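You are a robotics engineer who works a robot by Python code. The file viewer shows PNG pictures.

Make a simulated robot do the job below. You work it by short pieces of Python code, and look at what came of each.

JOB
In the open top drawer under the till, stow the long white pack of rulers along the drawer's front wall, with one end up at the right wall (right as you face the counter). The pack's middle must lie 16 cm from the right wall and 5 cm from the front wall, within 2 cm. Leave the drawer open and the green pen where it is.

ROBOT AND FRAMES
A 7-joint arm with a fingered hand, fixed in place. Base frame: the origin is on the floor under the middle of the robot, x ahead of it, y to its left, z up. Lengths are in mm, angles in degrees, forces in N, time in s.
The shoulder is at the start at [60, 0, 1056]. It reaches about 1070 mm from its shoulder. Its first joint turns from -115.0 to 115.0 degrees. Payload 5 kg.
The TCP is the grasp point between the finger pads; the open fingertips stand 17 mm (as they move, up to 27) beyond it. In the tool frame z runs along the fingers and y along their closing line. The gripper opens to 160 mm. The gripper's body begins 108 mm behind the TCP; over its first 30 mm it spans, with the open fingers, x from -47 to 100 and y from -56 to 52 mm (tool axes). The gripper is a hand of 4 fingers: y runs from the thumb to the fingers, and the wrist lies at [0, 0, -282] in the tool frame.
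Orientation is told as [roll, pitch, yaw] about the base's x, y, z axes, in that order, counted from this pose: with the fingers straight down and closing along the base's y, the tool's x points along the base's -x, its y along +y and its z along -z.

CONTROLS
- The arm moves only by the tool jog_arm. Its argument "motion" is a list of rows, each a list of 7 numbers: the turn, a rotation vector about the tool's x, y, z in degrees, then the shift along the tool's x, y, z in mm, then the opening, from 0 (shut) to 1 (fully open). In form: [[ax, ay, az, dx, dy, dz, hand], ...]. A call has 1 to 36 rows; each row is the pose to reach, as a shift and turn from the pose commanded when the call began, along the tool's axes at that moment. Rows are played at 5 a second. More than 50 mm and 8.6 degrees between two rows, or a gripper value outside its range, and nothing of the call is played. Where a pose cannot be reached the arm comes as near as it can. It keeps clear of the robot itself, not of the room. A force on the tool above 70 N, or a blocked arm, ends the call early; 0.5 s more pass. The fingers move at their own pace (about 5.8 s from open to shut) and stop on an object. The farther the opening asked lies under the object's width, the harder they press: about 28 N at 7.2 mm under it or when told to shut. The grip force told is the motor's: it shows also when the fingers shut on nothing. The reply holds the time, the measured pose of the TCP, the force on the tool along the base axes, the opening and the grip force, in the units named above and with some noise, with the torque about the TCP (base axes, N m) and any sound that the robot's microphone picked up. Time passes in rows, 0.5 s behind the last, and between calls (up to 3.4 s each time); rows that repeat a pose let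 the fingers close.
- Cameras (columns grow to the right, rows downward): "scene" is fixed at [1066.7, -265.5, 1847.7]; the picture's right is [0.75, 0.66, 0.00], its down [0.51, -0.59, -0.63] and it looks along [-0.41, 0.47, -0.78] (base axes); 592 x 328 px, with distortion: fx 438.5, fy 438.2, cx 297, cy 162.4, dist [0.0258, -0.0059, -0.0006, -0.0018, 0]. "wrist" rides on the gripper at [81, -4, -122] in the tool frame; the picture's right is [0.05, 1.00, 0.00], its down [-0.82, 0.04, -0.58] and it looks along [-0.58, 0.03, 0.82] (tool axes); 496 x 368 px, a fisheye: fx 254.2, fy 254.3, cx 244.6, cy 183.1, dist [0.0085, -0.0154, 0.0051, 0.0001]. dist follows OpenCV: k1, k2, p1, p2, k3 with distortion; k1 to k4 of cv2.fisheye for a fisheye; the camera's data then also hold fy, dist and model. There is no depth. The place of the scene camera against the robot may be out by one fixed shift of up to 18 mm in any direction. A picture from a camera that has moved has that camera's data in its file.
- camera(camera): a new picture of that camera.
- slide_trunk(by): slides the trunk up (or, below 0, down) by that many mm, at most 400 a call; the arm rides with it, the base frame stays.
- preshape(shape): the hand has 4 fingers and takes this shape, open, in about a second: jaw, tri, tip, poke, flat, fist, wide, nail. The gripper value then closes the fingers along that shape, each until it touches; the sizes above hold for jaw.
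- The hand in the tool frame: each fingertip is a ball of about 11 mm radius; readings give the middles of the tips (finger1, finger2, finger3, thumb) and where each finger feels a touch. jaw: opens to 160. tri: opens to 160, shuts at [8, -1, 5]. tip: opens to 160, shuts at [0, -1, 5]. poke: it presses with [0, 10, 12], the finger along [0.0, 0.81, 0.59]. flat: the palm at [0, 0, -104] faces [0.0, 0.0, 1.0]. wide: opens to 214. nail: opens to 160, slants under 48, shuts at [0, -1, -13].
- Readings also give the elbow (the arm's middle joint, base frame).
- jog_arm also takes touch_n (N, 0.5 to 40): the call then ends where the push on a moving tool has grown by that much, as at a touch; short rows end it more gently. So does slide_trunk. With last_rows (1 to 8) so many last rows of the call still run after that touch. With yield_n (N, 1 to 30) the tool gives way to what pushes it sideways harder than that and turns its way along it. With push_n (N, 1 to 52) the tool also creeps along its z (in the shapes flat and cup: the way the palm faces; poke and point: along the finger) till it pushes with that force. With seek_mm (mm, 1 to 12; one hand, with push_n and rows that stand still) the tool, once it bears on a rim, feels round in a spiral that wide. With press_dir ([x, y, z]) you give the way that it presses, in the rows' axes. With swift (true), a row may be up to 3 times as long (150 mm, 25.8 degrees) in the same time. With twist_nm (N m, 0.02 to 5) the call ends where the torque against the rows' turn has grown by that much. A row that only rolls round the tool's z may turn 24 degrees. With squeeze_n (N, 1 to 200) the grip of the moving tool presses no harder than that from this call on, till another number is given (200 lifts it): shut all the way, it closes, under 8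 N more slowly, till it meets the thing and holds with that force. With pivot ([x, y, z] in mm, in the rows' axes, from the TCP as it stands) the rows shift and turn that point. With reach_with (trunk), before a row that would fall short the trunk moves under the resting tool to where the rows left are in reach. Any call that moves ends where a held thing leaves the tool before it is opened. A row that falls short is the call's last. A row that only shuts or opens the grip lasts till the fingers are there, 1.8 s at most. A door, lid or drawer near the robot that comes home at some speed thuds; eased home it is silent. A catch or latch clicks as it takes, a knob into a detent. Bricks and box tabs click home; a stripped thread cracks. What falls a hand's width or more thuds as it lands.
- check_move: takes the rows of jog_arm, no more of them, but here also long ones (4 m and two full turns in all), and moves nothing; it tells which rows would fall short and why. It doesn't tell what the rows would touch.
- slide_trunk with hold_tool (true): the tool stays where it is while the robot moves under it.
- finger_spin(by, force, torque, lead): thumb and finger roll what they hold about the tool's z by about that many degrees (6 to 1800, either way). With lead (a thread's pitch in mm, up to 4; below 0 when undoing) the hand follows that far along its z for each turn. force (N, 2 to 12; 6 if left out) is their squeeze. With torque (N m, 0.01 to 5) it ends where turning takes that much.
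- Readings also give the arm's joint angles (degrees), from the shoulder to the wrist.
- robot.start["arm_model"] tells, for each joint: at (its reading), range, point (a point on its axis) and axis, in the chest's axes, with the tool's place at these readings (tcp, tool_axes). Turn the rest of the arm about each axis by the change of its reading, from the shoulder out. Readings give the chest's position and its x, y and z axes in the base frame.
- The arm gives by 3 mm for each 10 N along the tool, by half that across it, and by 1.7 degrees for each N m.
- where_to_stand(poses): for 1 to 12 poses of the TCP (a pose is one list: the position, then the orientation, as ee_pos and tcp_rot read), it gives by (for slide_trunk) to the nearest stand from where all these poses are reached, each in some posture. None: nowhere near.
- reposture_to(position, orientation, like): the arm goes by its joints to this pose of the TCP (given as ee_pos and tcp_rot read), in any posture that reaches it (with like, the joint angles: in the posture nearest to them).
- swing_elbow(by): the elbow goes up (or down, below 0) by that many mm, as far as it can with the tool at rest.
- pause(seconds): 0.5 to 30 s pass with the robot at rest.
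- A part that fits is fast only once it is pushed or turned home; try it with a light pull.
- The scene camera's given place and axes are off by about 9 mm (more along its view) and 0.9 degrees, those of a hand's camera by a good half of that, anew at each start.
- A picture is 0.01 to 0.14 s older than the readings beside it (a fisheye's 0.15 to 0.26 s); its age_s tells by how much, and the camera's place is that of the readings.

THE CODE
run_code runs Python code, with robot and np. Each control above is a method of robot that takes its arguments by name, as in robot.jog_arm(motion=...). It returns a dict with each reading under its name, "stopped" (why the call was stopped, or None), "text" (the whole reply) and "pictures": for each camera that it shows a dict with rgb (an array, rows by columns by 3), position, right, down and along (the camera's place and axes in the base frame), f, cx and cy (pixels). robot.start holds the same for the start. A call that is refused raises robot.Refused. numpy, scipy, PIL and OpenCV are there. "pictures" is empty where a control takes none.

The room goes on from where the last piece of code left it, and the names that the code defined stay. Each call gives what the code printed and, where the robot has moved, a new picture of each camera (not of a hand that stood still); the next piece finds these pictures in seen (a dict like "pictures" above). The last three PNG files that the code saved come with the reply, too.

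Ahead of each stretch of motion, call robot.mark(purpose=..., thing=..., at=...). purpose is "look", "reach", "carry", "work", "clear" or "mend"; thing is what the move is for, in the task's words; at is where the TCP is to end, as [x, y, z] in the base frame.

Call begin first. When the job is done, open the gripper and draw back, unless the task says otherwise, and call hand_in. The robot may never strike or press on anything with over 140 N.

Request:
begin()

```text
The code runs in /workdir/runs/start0.
t: 0.0
ee_pos: [510.3, -6.6, 1017.5]
tcp_rot: [0.0, 0.0, -0.1]
ft_force: [0.1, -0.6, -0.1]
ft_torque: [0.0, 0.0, -0.03]
finger_gap: 159.9
grip_force: 0.0
shape: jaw
fingertips: [[29.3, 91.1, 7.1], [-0.9, 90.2, 6.7], [-30.3, 90.6, 7.1], [0.4, -91.9, 4.1]]
joint angles: [11.6, 6.1, 11.5, 109.9, -22.6, 75.5, -110.8]
elbow: [139.3, -9.4, 1433.8]
trunk travel left (down, up): [-665.0, 325.0]
chest position: [0.3, 0.5, 1055.5]
chest axes: [[1.0, 0.0002, 0.0], [-0.0002, 1.0, 0.0], [0.0, 0.0, 1.0]]
at 0 s; pictures: scene, wrist
```

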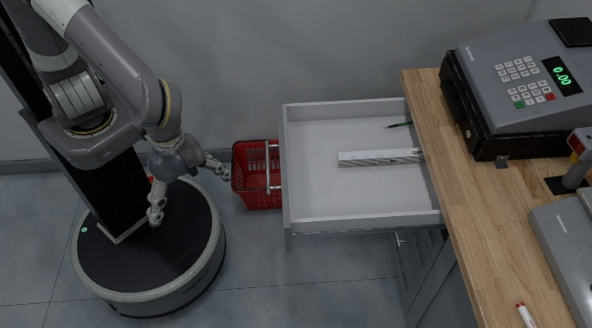

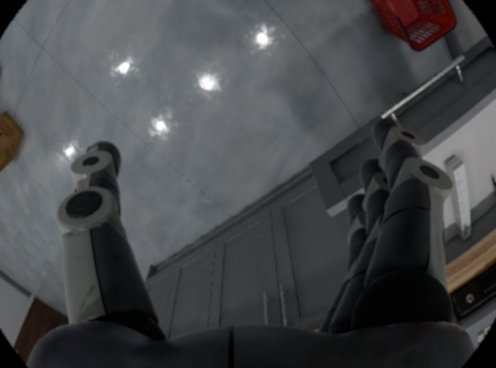

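```python
import cv2
from PIL import Image
s=robot.start
print(s.keys())
for k,v in s.items():
    if k!='pictures': print(k,v)
for k,p in s['pictures'].items():
    print(k,{a:b for a,b in p.items() if a!='rgb'})
sc=s['pictures']['scene']; wr=s['pictures']['wrist']
Image.fromarray(sc['rgb']).resize((592*3,328*3),Image.BICUBIC).save('a.png')
Image.fromarray(sc['rgb'][80:260,260:480]).resize((220*7,180*7),Image.BICUBIC).save('b.png')
Image.fromarray(wr['rgb']).resize((496*3,368*3),Image.BICUBIC).save('c.png')
```

```text
dict_keys(['stopped', 'text', 't', 'ee_pos', 'tcp_rot', 'ft_force', 'ft_torque', 'finger_gap', 'grip_force', 'shape', 'fingertips', 'joint angles', 'elbow', 'trunk travel left (down, up)', 'chest position', 'chest axes', 'pictures', 'arm_model'])
stopped None
text t: 0.0
ee_pos: [510.3, -6.6, 1017.5]
tcp_rot: [0.0, 0.0, -0.1]
ft_force: [0.1, -0.6, -0.1]
ft_torque: [0.0, 0.0, -0.03]
finger_gap: 159.9
grip_force: 0.0
shape: jaw
fingertips: [[29.3, 91.1, 7.1], [-0.9, 90.2, 6.7], [-30.3, 90.6, 7.1], [0.4, -91.9, 4.1]]
joint angles: [11.6, 6.1, 11.5, 109.9, -22.6, 75.5, -110.8]
elbow: [139.3, -9.4, 1433.8]
trunk travel left (down, up): [-665.0, 325.0]
chest position: [0.3, 0.5, 1055.5]
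chest axes: [[1.0, 0.0002, 0.0], [-0.0002, 1.0, 0.0], [0.0, 0.0, 1.0]]
t 0.0
ee_pos [510.3, -6.6, 1017.5]
tcp_rot [0.0, 0.0, -0.1]
ft_force [0.1, -0.6, -0.1]
ft_torque [0.0, 0.0, -0.03]
finger_gap 159.9
grip_force 0.0
shape jaw
fingertips [[29.3, 91.1, 7.1], [-0.9, 90.2, 6.7], [-30.3, 90.6, 7.1], [0.4, -91.9, 4.1]]
joint angles [11.6, 6.1, 11.5, 109.9, -22.6, 75.5, -110.8]
elbow [139.3, -9.4, 1433.8]
trunk travel left (down, up) [-665.0, 325.0]
chest position [0.3, 0.5, 1055.5]
chest axes [[1.0, 0.0002, 0.0], [-0.0002, 1.0, 0.0], [0.0, 0.0, 1.0]]
arm_model {'at': [11.57, 6.14, 11.47, 109.92, -22.56, 75.55, -110.76], 'range': [[-112.0, 112.0], [-18.0, 155.0], [-147.0, 147.0], [2.0, 147.0], [-164.0, 164.0], [-164.0, 164.0], [-172.0, 172.0]], 'point': [[60.0, 0.0, -99.9], [60.0, -0.1, 0.1], [72.1, -2.5, 115.5], [139.8, -8.4, 380.6], [270.2, -8.3, 361.1], [510.6, -6.5, 244.3], [510.6, -6.6, 174.3]], 'axis': [[0.0, 0.0, -1.0], [0.2006, 0.9797, 0.0001], [0.1047, -0.0215, 0.9943], [0.0028, 0.9998, 0.0213], [0.8993, 0.0068, -0.4372], [0.3068, 0.8096, -0.5003], [0.0001, -0.0002, -1.0]], 'slides': [False, False, False, False, False, False, False], 'tcp': [510.7, -6.6, -37.5], 'tool_axes': [[-1.0, -0.0002, -0.0001], [-0.0002, 1.0, -0.0002], [0.0001, -0.0002, -1.0]]}
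scene {'position': array([1066.7, -265.5, 1847.7]), 'right': array([0.7537, 0.6572, 0.    ]), 'down': array([ 0.5117, -0.5868, -0.6275]), 'along': array([-0.4124,  0.4729, -0.7786]), 'f': 438.5, 'cx': 297.0, 'cy': 162.4, 'fy': 438.2, 'dist': array([ 0.0258, -0.0059, -0.0006, -0.0018,  0.    ]), 'model': 'radial', 'age_s': 0.066}
wrist {'position': array([ 429.4,  -11. , 1140.9]), 'right': array([-5.290e-02,  9.986e-01, -8.000e-04]), 'down': array([0.8157, 0.0438, 0.5767]), 'along': array([ 0.5759,  0.0299, -0.817 ]), 'f': 254.2, 'cx': 244.6, 'cy': 183.1, 'fy': 254.3, 'dist': array([ 0.0085, -0.0154,  0.0051,  0.0001]), 'model': 'fisheye', 'age_s': 0.226}
at 0 s; pictures: a.png, b.png, c.png
```

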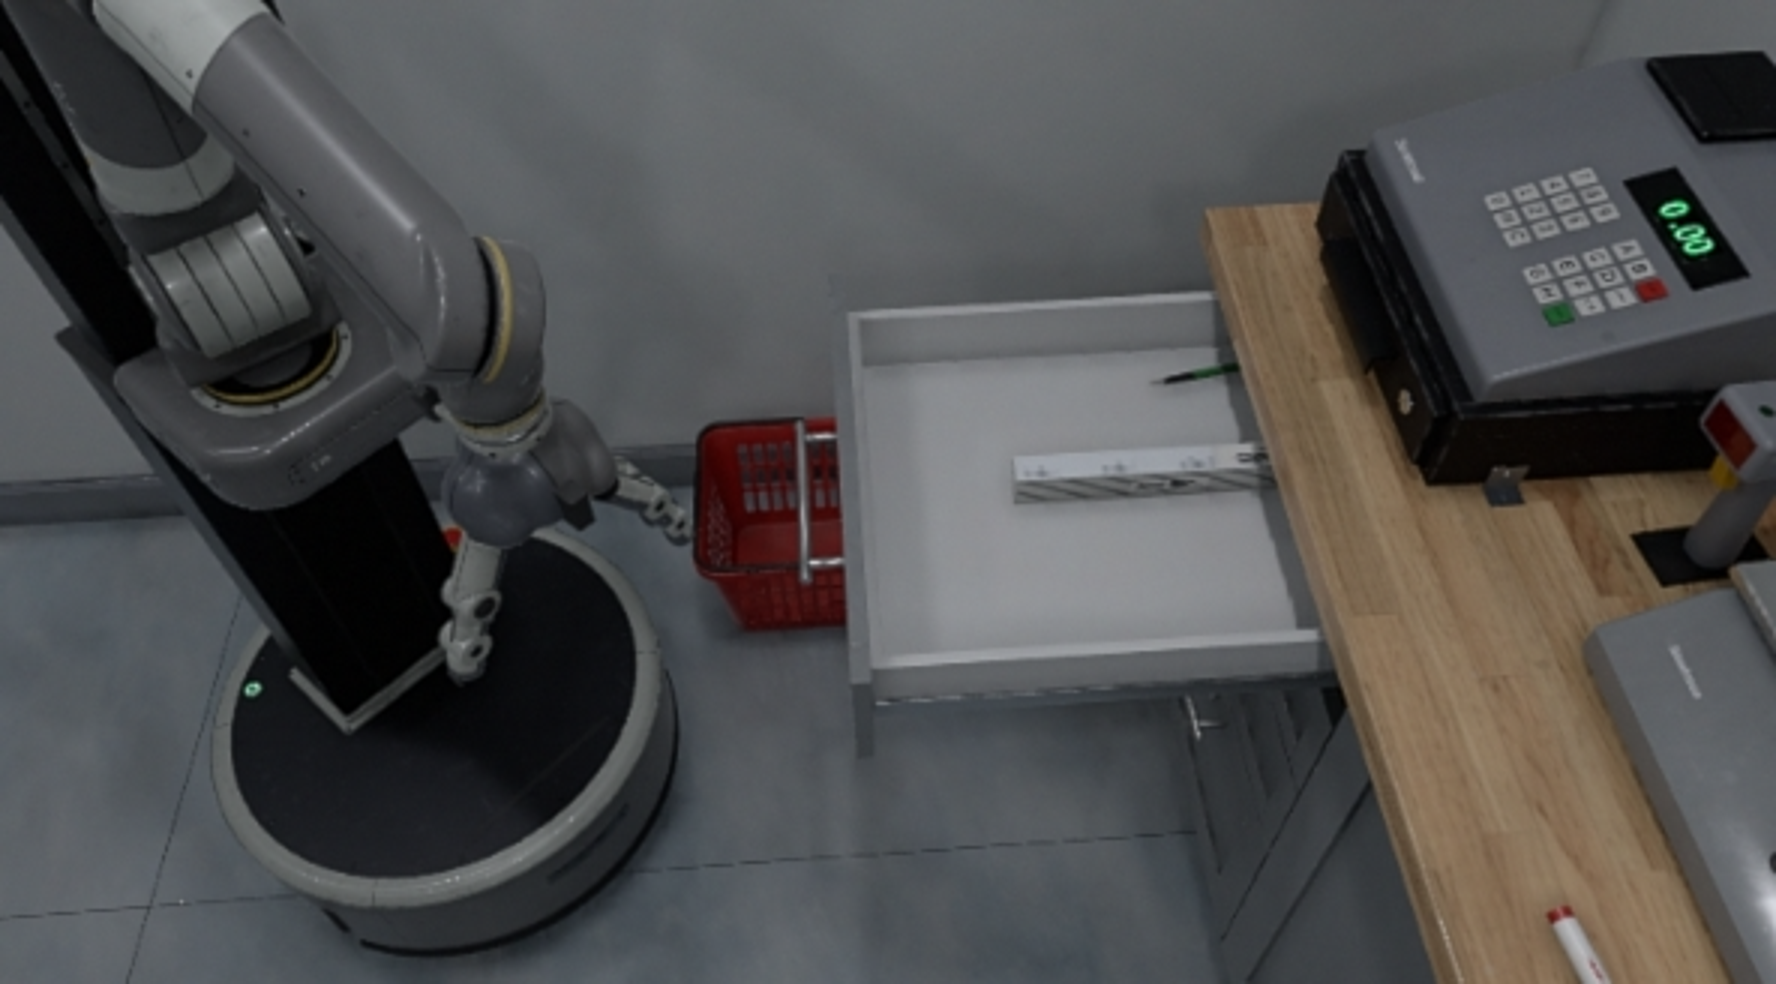

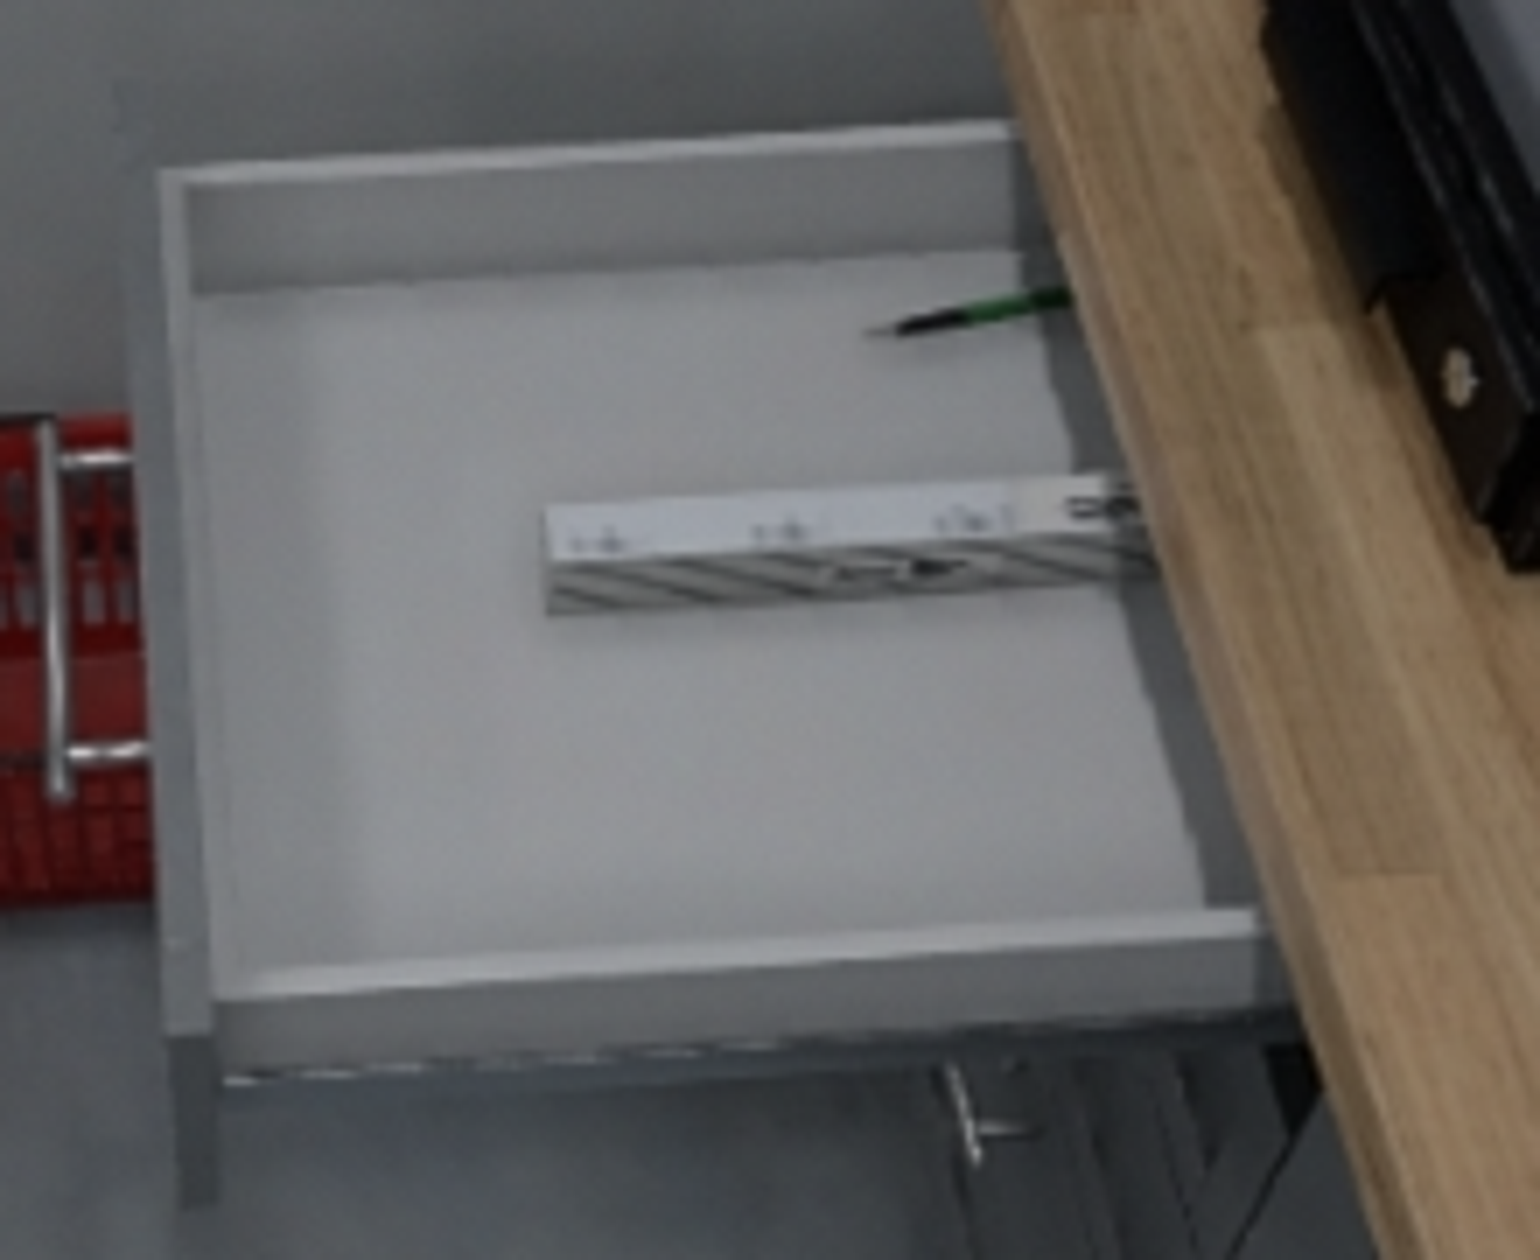

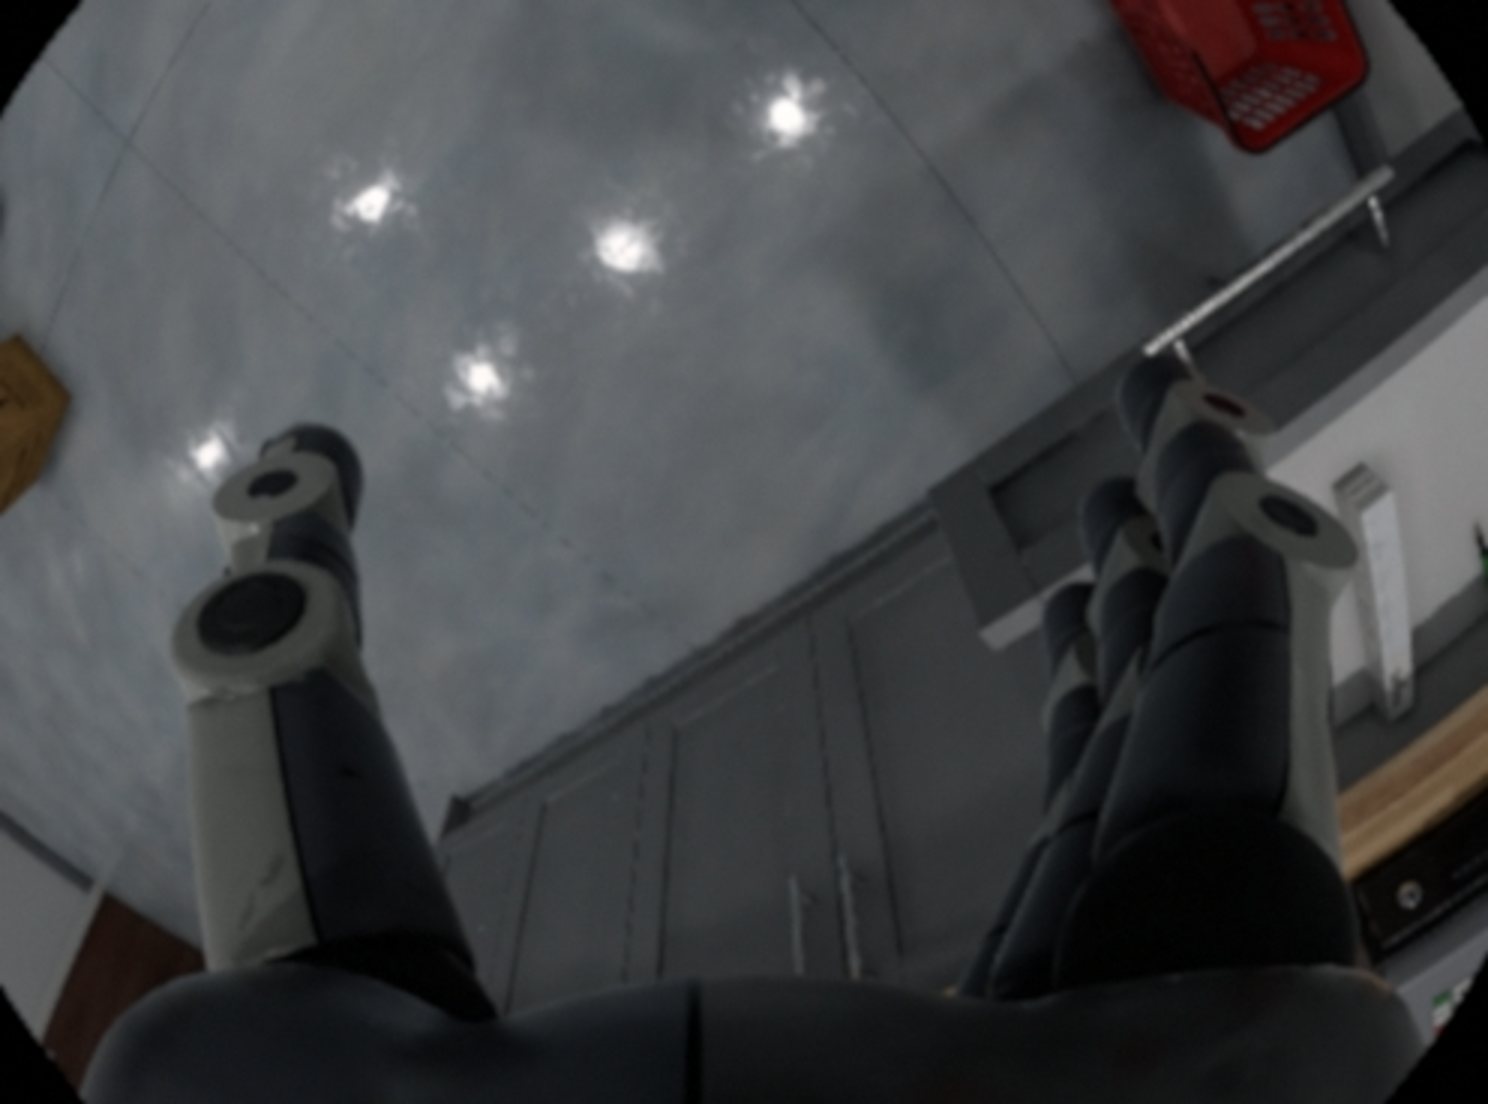

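```python
from scipy.spatial.transform import Rotation as Rot
from scipy.optimize import least_squares
np.set_printoptions(precision=1,suppress=True)
def KD(c):
    return np.array([[c['f'],0,c['cx']],[0,c['fy'],c['cy']],[0,0,1.]]),np.array(c['dist'],float)
def RC(c): return np.array([c['right'],c['down'],c['along']],float).T
def ray(c,uv):
    K,D=KD(c); p=np.array([[uv]],float)
    n=(cv2.fisheye.undistortPoints(p,K,D) if c['model']=='fisheye' else cv2.undistortPoints(p,K,D))[0,0]
    d=RC(c)@np.array([n[0],n[1],1]); return d/np.linalg.norm(d)
def proj(c,P):
    P=np.atleast_2d(np.array(P,float)); K,D=KD(c)
    q=(P-np.array(c['position']))@RC(c)
    if c['model']=='fisheye':
        r=np.hypot(q[:,0],q[:,1]); th=np.arctan2(r,q[:,2])
        td=th*(1+D[0]*th**2+D[1]*th**4+D[2]*th**6+D[3]*th**8)
        return np.c_[K[0,0]*td*q[:,0]/r+K[0,2],K[1,1]*td*q[:,1]/r+K[1,2]]
    return cv2.projectPoints(q.reshape(-1,1,3),np.zeros(3),np.zeros(3),K,D)[0].reshape(-1,2)
def onz(c,uv,z):
    d=ray(c,uv); o=np.array(c['position']); return o+d*(z-o[2])/d[2]
def tri(*obs):
    A=np.zeros((3,3));b=np.zeros(3)
    for c,uv in obs:
        d=ray(c,uv);M=np.eye(3)-np.outer(d,d);A+=M;b+=M@np.array(c['position'])
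    P=np.linalg.solve(A,b)
    return P,[round(float(np.linalg.norm(np.cross(P-c['position'],ray(c,uv)))),1) for c,uv in obs]
def avg(name,n=8):
    ps=[robot.camera(camera=name)['pictures'][name] for i in range(n)]
    c=dict(ps[-1]); c['rgb']=np.mean([p['rgb'].astype(float) for p in ps],0)
    for k in ['position','right','down','along']: c[k]=np.mean([p[k] for p in ps],0)
    return c
def crop(c,x0,y0,x1,y1,k,fn,gain=1.3,pts=None,lines=None,grid=True):
    im=np.clip(c['rgb'][y0:y1,x0:x1].astype(float)*gain,0,255).astype(np.uint8)
    im=cv2.resize(im,None,fx=k,fy=k,interpolation=cv2.INTER_CUBIC)
    f=lambda p:(int(round((p[0]-x0+.5)*k)),int(round((p[1]-y0+.5)*k)))
    if grid:
        for x in range((x0//10+1)*10,x1,10):
            X=f((x,0))[0]; cv2.line(im,(X,0),(X,8),(255,255,0),1); 
            if x%20==0 or k>=7: cv2.putText(im,str(x),(X-12,22),0,.4,(255,255,0),1)
        for y in range((y0//10+1)*10,y1,10):
            Y=f((0,y))[1]; cv2.line(im,(0,Y),(8,Y),(255,255,0),1); 
            if y%20==0 or k>=7: cv2.putText(im,str(y),(10,Y+4),0,.4,(255,255,0),1)
    for L in (lines or []):
        a,b=np.array(L[0],float),np.array(L[1],float)
        q=proj(c,[a+(b-a)*t for t in np.linspace(0,1,30)])
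        cv2.polylines(im,[np.array([f(p) for p in q],np.int32)],False,L[2] if len(L)>2 else (255,0,0),1,cv2.LINE_AA)
    for p in (pts if pts is not None else []): cv2.circle(im,f(p),3,(255,0,0),1)
    Image.fromarray(im).save(fn)
S0=avg('scene');W0=avg('wrist')
crop(S0,260,85,460,260,7,'a.png')
crop(W0,370,40,496,260,7,'b.png',1.6)
crop(W0,290,140,400,240,9,'c.png',1.8)
print(tri((S0,(337.5,159.5)),(W0,(452.5,169))))
print(tri((S0,(337.5,152)),(W0,(462,162))))
print(tri((S0,(337.5,167.3)),(W0,(444.5,161))))
print(tri((S0,(283.3,227.5)),(W0,(326.5,210))))
print(tri((S0,(290.3,227.5)),(W0,(331,216))))
print(tri((S0,(268,193)),(W0,(382,117))))
print(tri((S0,(266,140)),(W0,(463,57))))
print(tri((S0,(285.3,252.5)),(W0,(309,164))))
```

```text
(array([610. , 442.8, 802.2]), [15.6, 15.6])
(array([591.3, 468. , 800. ]), [16.0, 16.0])
(array([611.8, 444.4, 766.9]), [13.7, 13.7])
(array([665.3, 133. , 870. ]), [10.3, 10.3])
(array([678.5, 144.9, 868.6]), [10.7, 10.7])
(array([531.3, 214.8, 806.7]), [10.5, 10.5])
(array([390.4, 360.1, 803.4]), [12.9, 12.9])
(array([666.6, 133.9, 735.9]), [10.2, 10.2])
at 0 s; pictures: a.png, b.png, c.png
```

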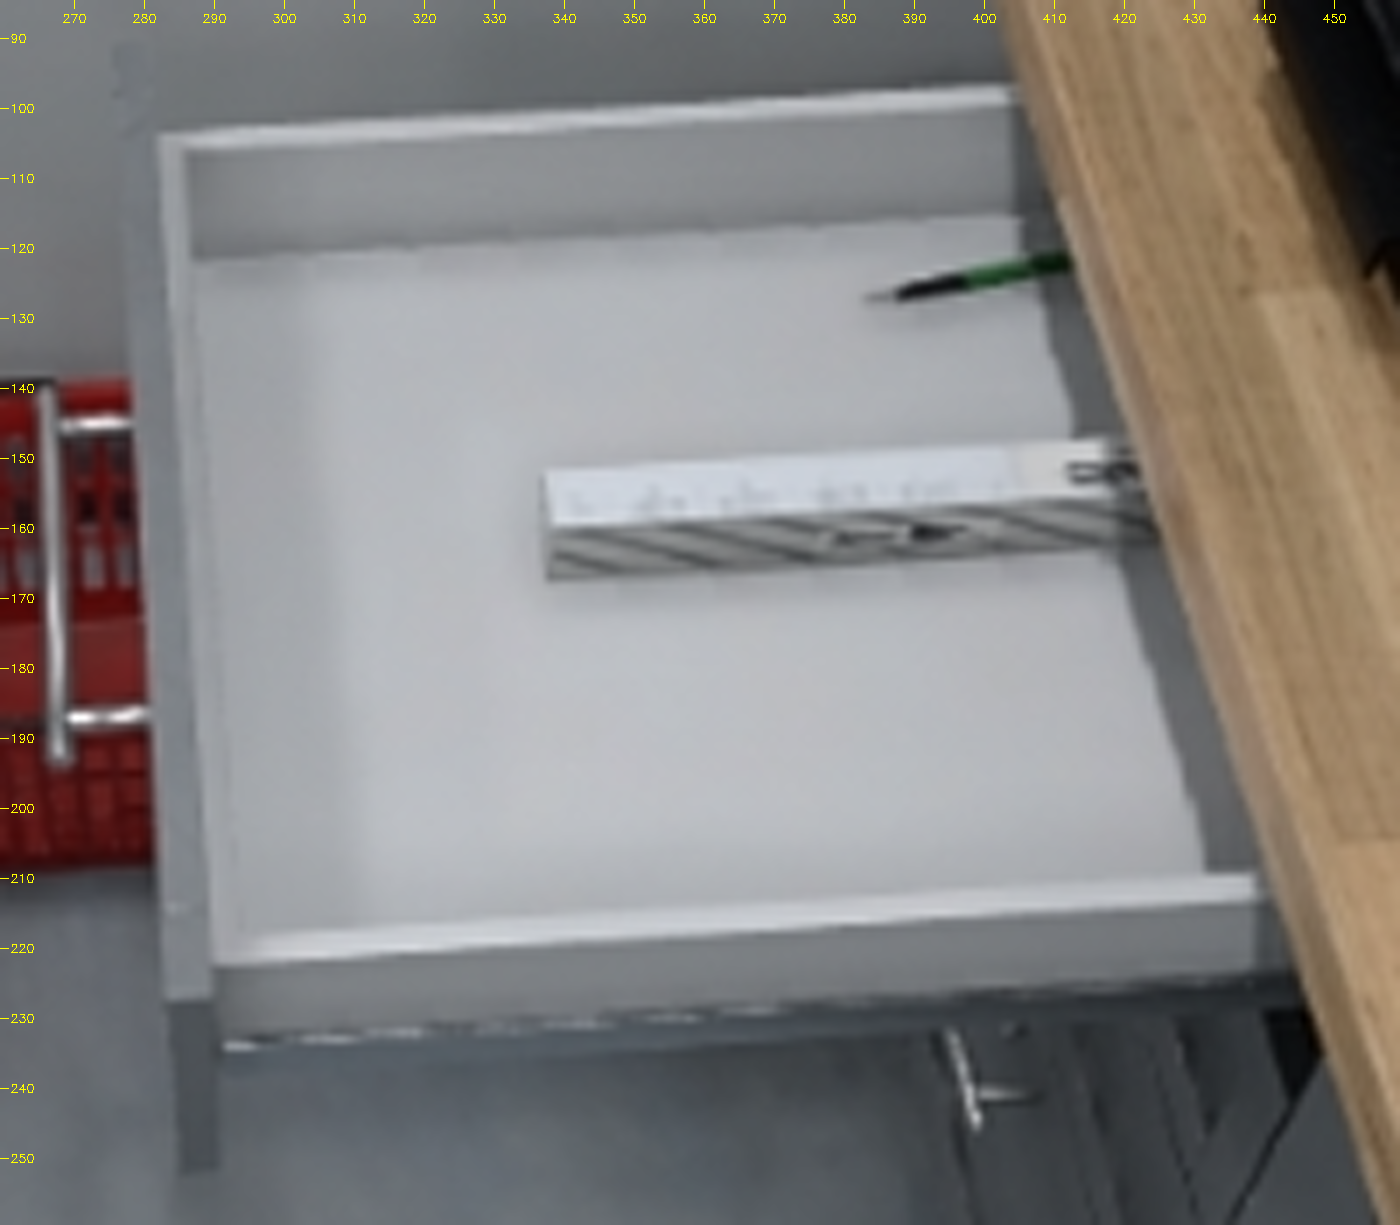

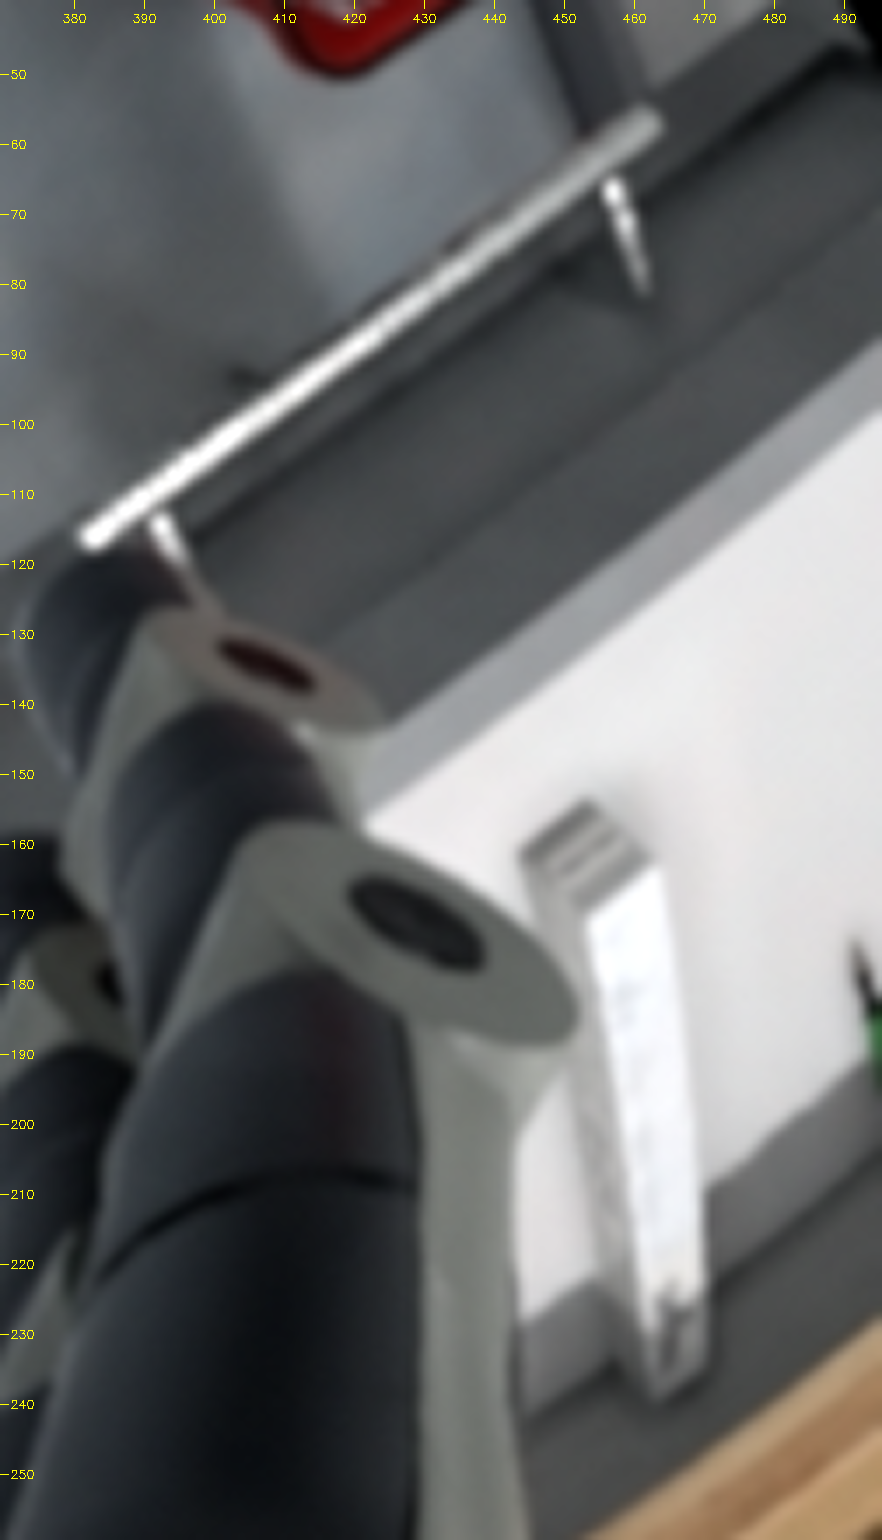

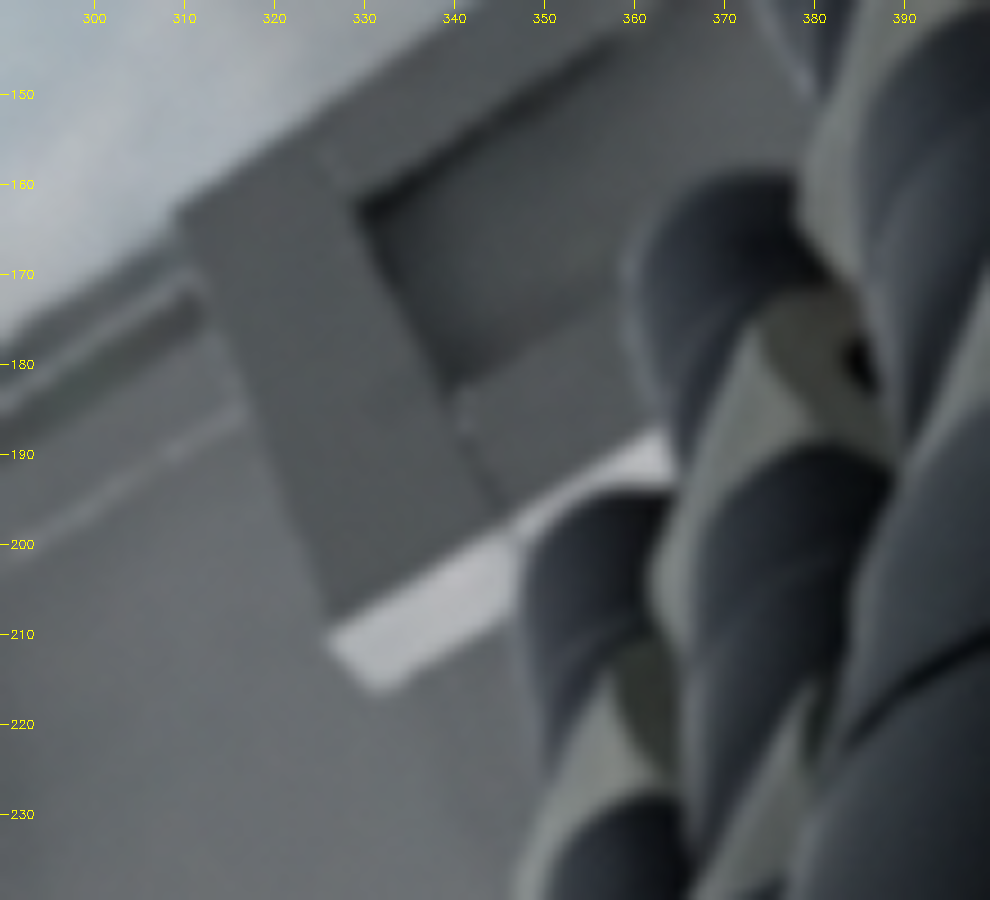

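```python
for nm,uv,z in [('pack near R',(452.7,169.5),801),('pack near L',(462.5,162.5),801),('far R',(462.5,240),801),('far L',(470,234),801),('pen tip',(491,172),771),('front in',(422,157),869),('front in2',(495,98),869),('front in0',(331,216.5),869)]:
    print('W',nm,onz(W0,uv,z))
for nm,uv,z in [('pack near R',(337.8,159.5),801),('pack near L',(337.3,151.7),801),('pack R far',(417,155.3),801),('pack L far',(417,147.5),801),('pen tip',(383,127),771),('pen',(412,122),772),
  ('Lfloor0',(287,122),767),('Lfloor1',(405,115.3),767),('Ltop0',(286,106),840),('Ltop1',(404,99.3),840),('Rtop out0',(290,222.3),840),('Rtop out1',(438,212.7),840),('Rtop in1',(438,209.3),840),
  ('counter0',(402,70),910),('counter1',(483,327),910),('counter corner',(438,68),910),('till',(476,161),910),('till2',(440,85),910)]:
    print('S',nm,onz(S0,uv,z))
print(proj(S0,[[510.3,-6.6,1017.5],[510,-6.6-92,1013.4],[510.3+30,84,1010.5],[510.3-30,84,1010.5]]))
crop(S0,130,120,250,240,9,'a.png',1.6,pts=proj(S0,[[510.3,-6.6,1017.5],[510,-6.6-92,1013.4],[510.3+30,84,1010.5],[510.3,84,1010.5],[510.3-30,84,1010.5]]))
crop(S0,380,0,592,328,4,'b.png',1.6)
crop(W0,400,200,496,368,8,'c.png',2)
```

```text
W pack near R [612.5 422.7 801. ]
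W pack near L [593.5 445.1 801. ]
W far R [836.3 641.2 801. ]
W far L [813.7 660.8 801. ]
W pen tip [621.6 631.7 771. ]
W front in [561.1 253.4 869. ]
W front in2 [439.  378.2 869. ]
W front in0 [675.9 133.  869. ]
S pack near R [599.6 461.6 801. ]
S pack near L [579.  485.5 801. ]
S pack R far [774.5 636.4 801. ]
S pack L far [757.7 664.1 801. ]
S pen tip [614.2 694.6 771. ]
S pen [675.8 777.9 772. ]
S Lfloor0 [351.9 502.2 767. ]
S Lfloor1 [638.5 794.5 767. ]
S Ltop0 [349.  502.5 840. ]
S Ltop1 [624.3 784.8 840. ]
S Rtop out0 [653.4 180.1 840. ]
S Rtop out1 [934.5 465.2 840. ]
S Rtop in1 [929.  474.8 840. ]
S counter0 [573.9 827.3 910. ]
S counter1 [1156.6  226.1  910. ]
S counter corner [658.3 913.9 910. ]
S till [937.6 630.9 910. ]
S till2 [705.8 843.6 910. ]
[[187.2 199.5]
 [154.5 227. ]
 [226.1 184. ]
 [208.9 170.8]]
at 0 s; pictures: a.png, b.png, c.png
```

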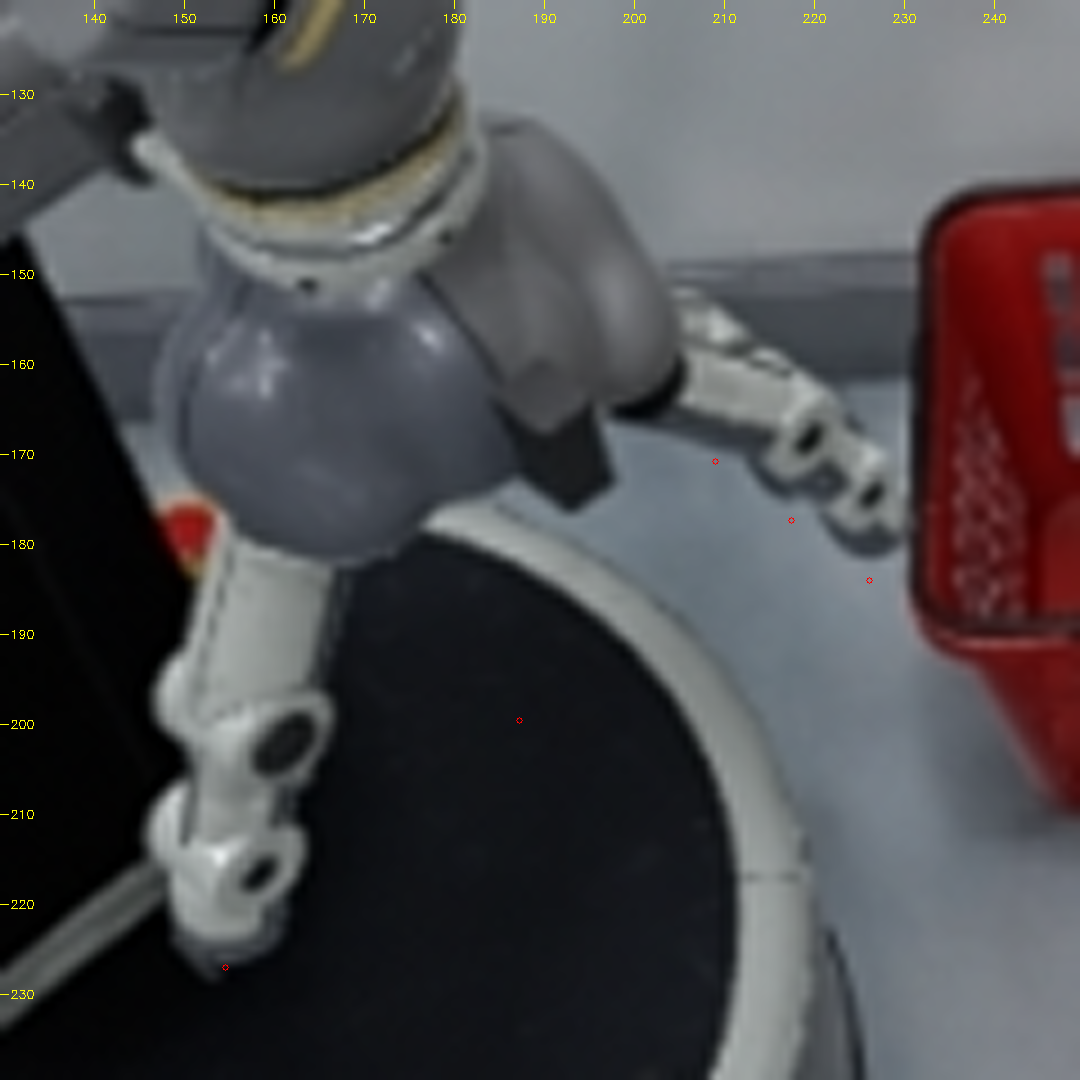

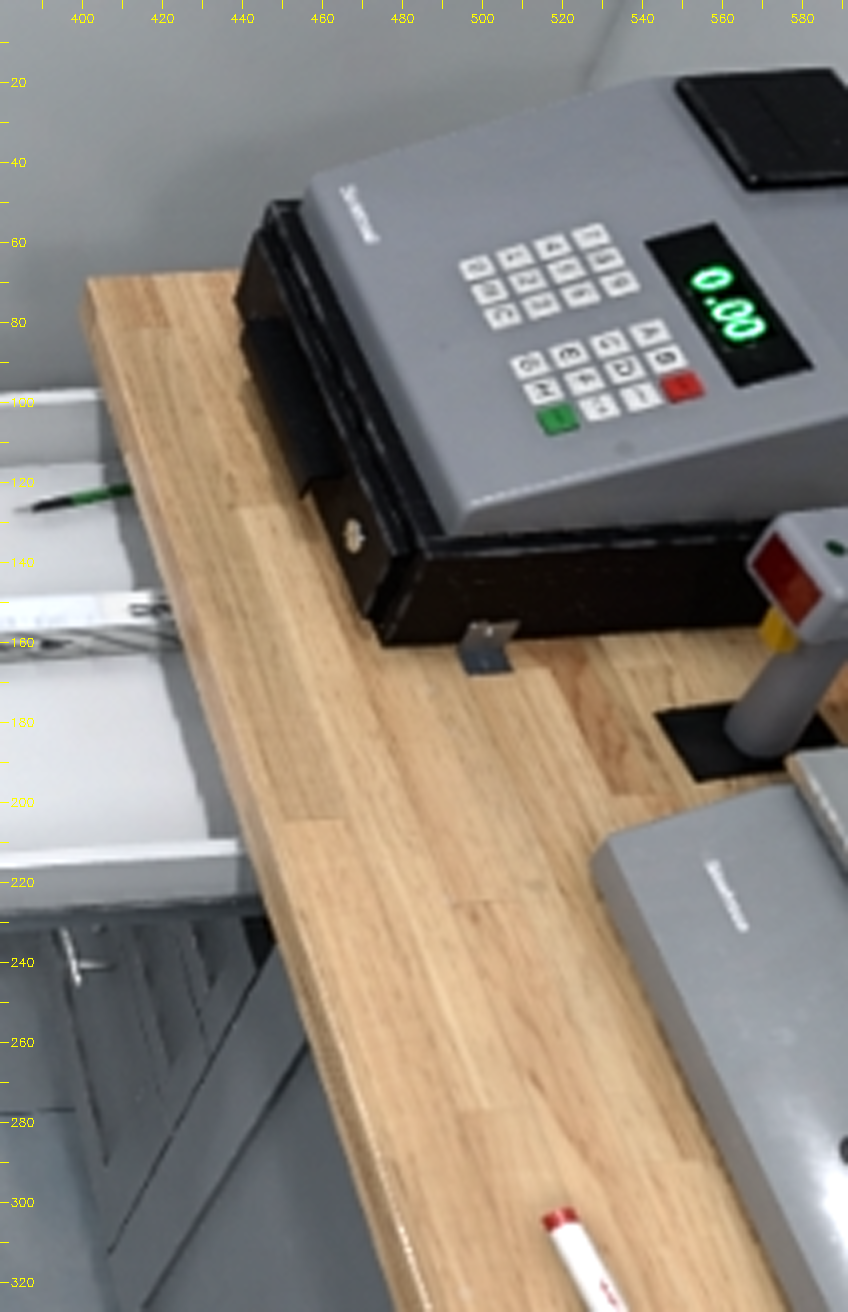

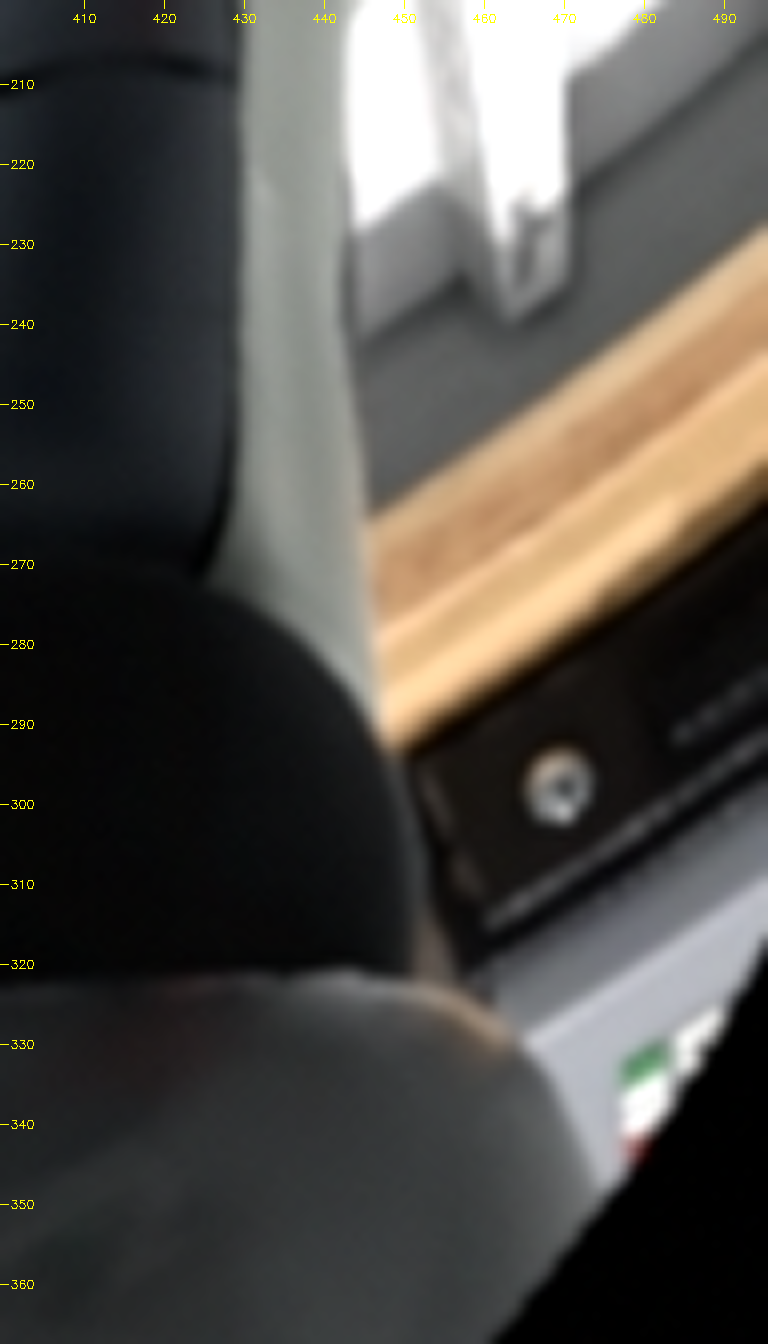

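```python
R0=np.diag([-1.,1,-1])
def Rrpy(rpy): return Rot.from_euler('xyz',rpy,degrees=True).as_matrix()@R0
def rpyR(R): return Rot.from_matrix(R@R0.T).as_euler('xyz',degrees=True)
cmdP=np.array([510.5,-6.6,1017.8]); cmdR=Rrpy([0,0,0])
def rows_of(poses):
    return [list(map(float,list(Rot.from_matrix(cmdR.T@R).as_rotvec(degrees=True))+list(cmdR.T@(np.array(P)-cmdP))+[g])) for P,R,g in poses]
def intool(c,uv,x,P,R):
    o=R.T@(c['position']-P); d=R.T@ray(c,uv); return o+d*(x-o[0])/d[0]
for nm,uv,x in [('th j2',(84,203.5),12),('th j2 out',(57,212),12),('th j3',(90.5,161),11),('th j3 out',(71,166),11),('th tip',(103,157),0),('th base out',(69,322),10),('th base in',(158,325),5),('f j2',(429,171),42),('f j2 out',(452,184),42),('f j3',(407.5,134.5),41),('f base out',(447,292),40)]:
    print(nm,intool(W0,uv,x,cmdP,cmdR))
A=np.radians(44.8); U=np.array([np.cos(A),np.sin(A),0]); V=np.array([-np.sin(A),np.cos(A),0]); Z=np.array([0,0,1.])
mid=np.array([714,543,788.])
for off,t in [(0,0),(0,20),(0,25),(30,15),(40,12),(50,12),(60,10),(80,0)]:
    P=mid-off*U; R=Rrpy([0,-t,44.8]); w=P-282*R[:,2]
    print(off,t,R[:,2],np.linalg.norm(w-[60,0,1056]).round(), robot.check_move(motion=rows_of([(P,R,.4)]))['text'])
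print(onz(S0,(0,175),0)@V,onz(S0,(230,162),0)@V)
```

```text
th j2 [ 12.  -74.2 -46.8]
th j2 out [ 12.  -86.3 -54.4]
th j3 [ 11.  -92.5  -7.8]
th j3 out [  11.  -104.   -13.9]
th tip [  0.  -98.7  15.9]
th base out [  10.   -55.3 -101.1]
th base in [  5.  -27.3 -93.4]
f j2 [ 42.   69.7 -54. ]
f j2 out [ 42.   77.1 -62.2]
f j3 [ 41.   83.9 -15.1]
f base out [  40.    43.5 -103.9]
0 0 [ 0.  0. -1.] 850.0 would fall short: row 1 (row 1: the arm is stretched; short by 84.0 mm and 6.0 degrees; no clear posture reaches the last pose from here; it does with the tool turned by [21.0, -21.0, 0.0] degrees about the base axes; with reach_with the robot looks for a place from which the rows are in reach)
fingertips at the last pose, as now bent (base frame): [[629.0, 586.0, 781.0], [651.0, 607.0, 781.0], [672.0, 628.0, 781.0], [779.0, 478.0, 784.0]]
0 20 [ 0.2  0.2 -0.9] 754.0 every row is in reach
fingertips at the last pose, as now bent (base frame): [[632.0, 589.0, 772.0], [652.0, 609.0, 782.0], [672.0, 628.0, 792.0], [780.0, 479.0, 785.0]]
0 25 [ 0.3  0.3 -0.9] 732.0 every row is in reach
fingertips at the last pose, as now bent (base frame): [[634.0, 590.0, 769.0], [653.0, 609.0, 782.0], [672.0, 628.0, 795.0], [780.0, 479.0, 785.0]]
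30 15 [ 0.2  0.2 -1. ] 748.0 every row is in reach
fingertips at the last pose, as now bent (base frame): [[610.0, 567.0, 774.0], [631.0, 587.0, 782.0], [651.0, 607.0, 789.0], [758.0, 457.0, 785.0]]
40 12 [ 0.1  0.1 -1. ] 752.0 every row is in reach
fingertips at the last pose, as now bent (base frame): [[603.0, 559.0, 775.0], [623.0, 580.0, 781.0], [644.0, 600.0, 788.0], [751.0, 450.0, 784.0]]
50 12 [ 0.1  0.1 -1. ] 742.0 every row is in reach
fingertips at the last pose, as now bent (base frame): [[595.0, 552.0, 775.0], [616.0, 573.0, 781.0], [637.0, 593.0, 788.0], [744.0, 443.0, 784.0]]
60 10 [ 0.1  0.1 -1. ] 742.0 every row is in reach
fingertips at the last pose, as now bent (base frame): [[588.0, 545.0, 776.0], [609.0, 565.0, 781.0], [630.0, 586.0, 787.0], [737.0, 436.0, 784.0]]
80 0 [ 0.  0. -1.] 771.0 every row is in reach
fingertips at the last pose, as now bent (base frame): [[573.0, 529.0, 781.0], [594.0, 550.0, 781.0], [615.0, 572.0, 781.0], [722.0, 421.0, 784.0]]
561.0320768129134 572.0842223967381
at 0 s; pictures: scene, wrist
```

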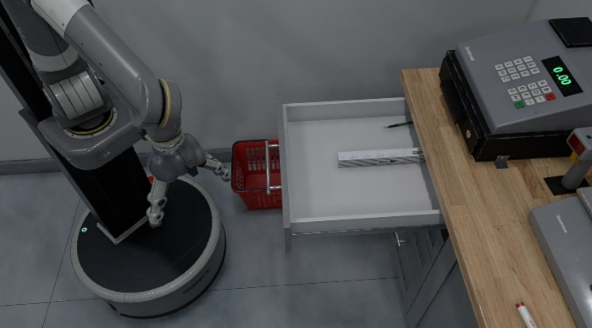

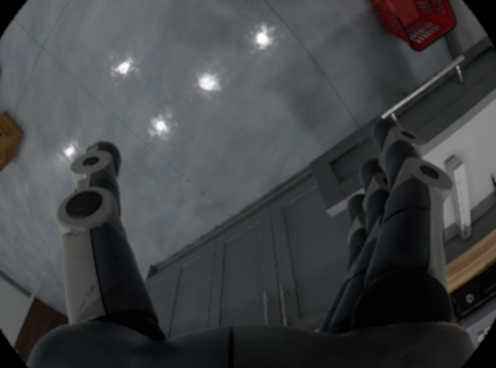

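```python
from scipy.spatial.transform import Slerp
def ease(t): return t*t*(3-2*t)
def slerp(Ra,Rb,s): return Ra@Rot.from_rotvec(Rot.from_matrix(Ra.T@Rb).as_rotvec()*s).as_matrix()
def bez(ps,s):
    ps=[np.array(p,float) for p in ps]
    while len(ps)>1: ps=[a+(b-a)*s for a,b in zip(ps,ps[1:])]
    return ps[0]
def go(poses,**kw):
    global cmdP,cmdR,last
    r=robot.jog_arm(motion=rows_of(poses),**kw); last=r
    if r['stopped'] is None: cmdP,cmdR=np.array(poses[-1][0],float),poses[-1][1]
    else: cmdP,cmdR=np.array(r['ee_pos'],float),Rrpy(r['tcp_rot'])
    print(r['stopped'],r['text']); return r
Rg=Rrpy([0,-11,44.8]); Pg=mid-50*U+4*Z; Ppre=Pg-95*Rg[:,2]
N=20
path=[(bez([cmdP,Ppre-130*Rg[:,2],Ppre],ease(i/N)),slerp(cmdR,Rg,ease(i/N)),max(.42,1-.58*i/16)) for i in range(1,N+1)]
for p in path: print(p[0],round(p[0]@U),end='; ')
print(robot.check_move(motion=rows_of(path))['text'])
st=np.linalg.norm(np.diff([p[0] for p in path],axis=0),axis=1); print(st)
if st.max()<50:
    robot.mark(purpose='reach',thing='long white pack of rulers',at=Ppre.tolist())
    go(path)
    S1=avg('scene');W1=avg('wrist');r1=last
    crop(W1,0,0,496,368,3,'a.png',1.2); crop(S1,260,60,460,260,6,'b.png')
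```

```text
[ 512.5    0.4 1017.7] 364; [ 518.1   20.1 1017.4] 382; [ 526.8   50.5 1016.7] 409; [ 537.8   89.  1015.4] 444; [ 550.6  133.3 1013.3] 485; [ 564.3  180.8 1009.9] 528; [ 578.5  229.2 1005.3] 572; [592.5 276.4 999.1] 615; [605.8 320.8 991.4] 656; [618.1 360.9 982.2] 693; [629.  395.7 971.6] 725; [638.4 424.9 959.9] 752; [646.2 448.1 947.4] 774; [652.5 465.7 934.7] 791; [657.2 478.1 922.1] 803; [660.7 486.3 910.5] 811; [663.1 491.1 900.3] 817; [664.6 493.7 892.3] 819; [665.4 494.7 887.1] 821; [665.7 495.  885.3] 821; every row is in reach
fingertips at the last pose, as now bent (base frame): [[582.0, 539.0, 873.0], [603.0, 560.0, 879.0], [624.0, 581.0, 884.0], [731.0, 430.0, 882.0]]
[20.5 31.6 40.1 46.1 49.5 50.6 49.7 47.  42.9 38.1 32.8 27.5 22.6 18.3
 14.7 11.5  8.5  5.4  1.9]
at 0 s; pictures: scene, wrist
```

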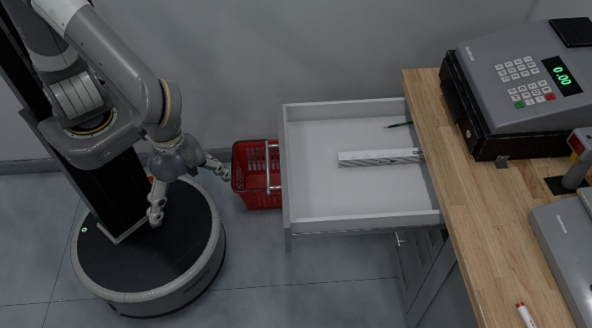

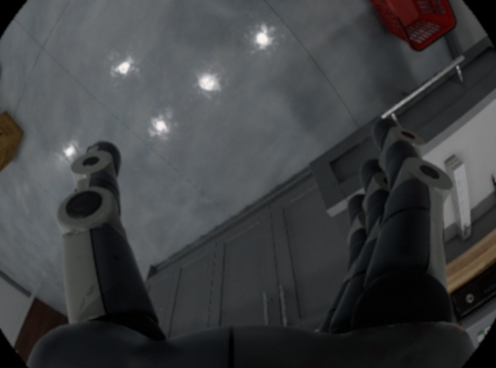

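```python
N=23
path=[(bez([cmdP,Ppre-130*Rg[:,2],Ppre],ease(i/N)),slerp(cmdR,Rg,ease(i/N)),max(.42,1-.58*i/18)) for i in range(1,N+1)]
robot.mark(purpose='reach',thing='long white pack of rulers',at=Ppre.tolist())
go(path)
S1=avg('scene');W1=avg('wrist');r1=last
crop(W1,0,0,496,368,3,'a.png',1.2); crop(S1,260,60,460,260,6,'b.png')
```

```text
None t: 5.0
ee_pos: [666.4, 494.8, 885.6]
tcp_rot: [0.0, -10.9, 44.9]
ft_force: [-0.2, 0.3, -0.6]
ft_torque: [-0.01, 0.01, 0.01]
finger_gap: 66.3
grip_force: 0.1
shape: jaw
fingertips: [[30.0, 43.4, 5.6], [0.1, 44.1, 4.8], [-29.8, 43.8, 5.8], [0.3, -45.6, 4.9]]
joint angles: [-28.2, 57.7, 24.6, 51.5, -43.0, 75.0, -107.6]
elbow: [356.0, 178.2, 1231.5]
joints allow a turn about the tool's z of: [310.0, -70.0]
trunk travel left (down, up): [-665.0, 325.0]
chest position: [0.6, 0.8, 1055.5]
chest axes: [[1.0, 0.0, -0.0003], [0.0, 1.0, -0.0002], [0.0003, 0.0002, 1.0]]
at 5 s; pictures: scene, wrist, a.png, b.png
```

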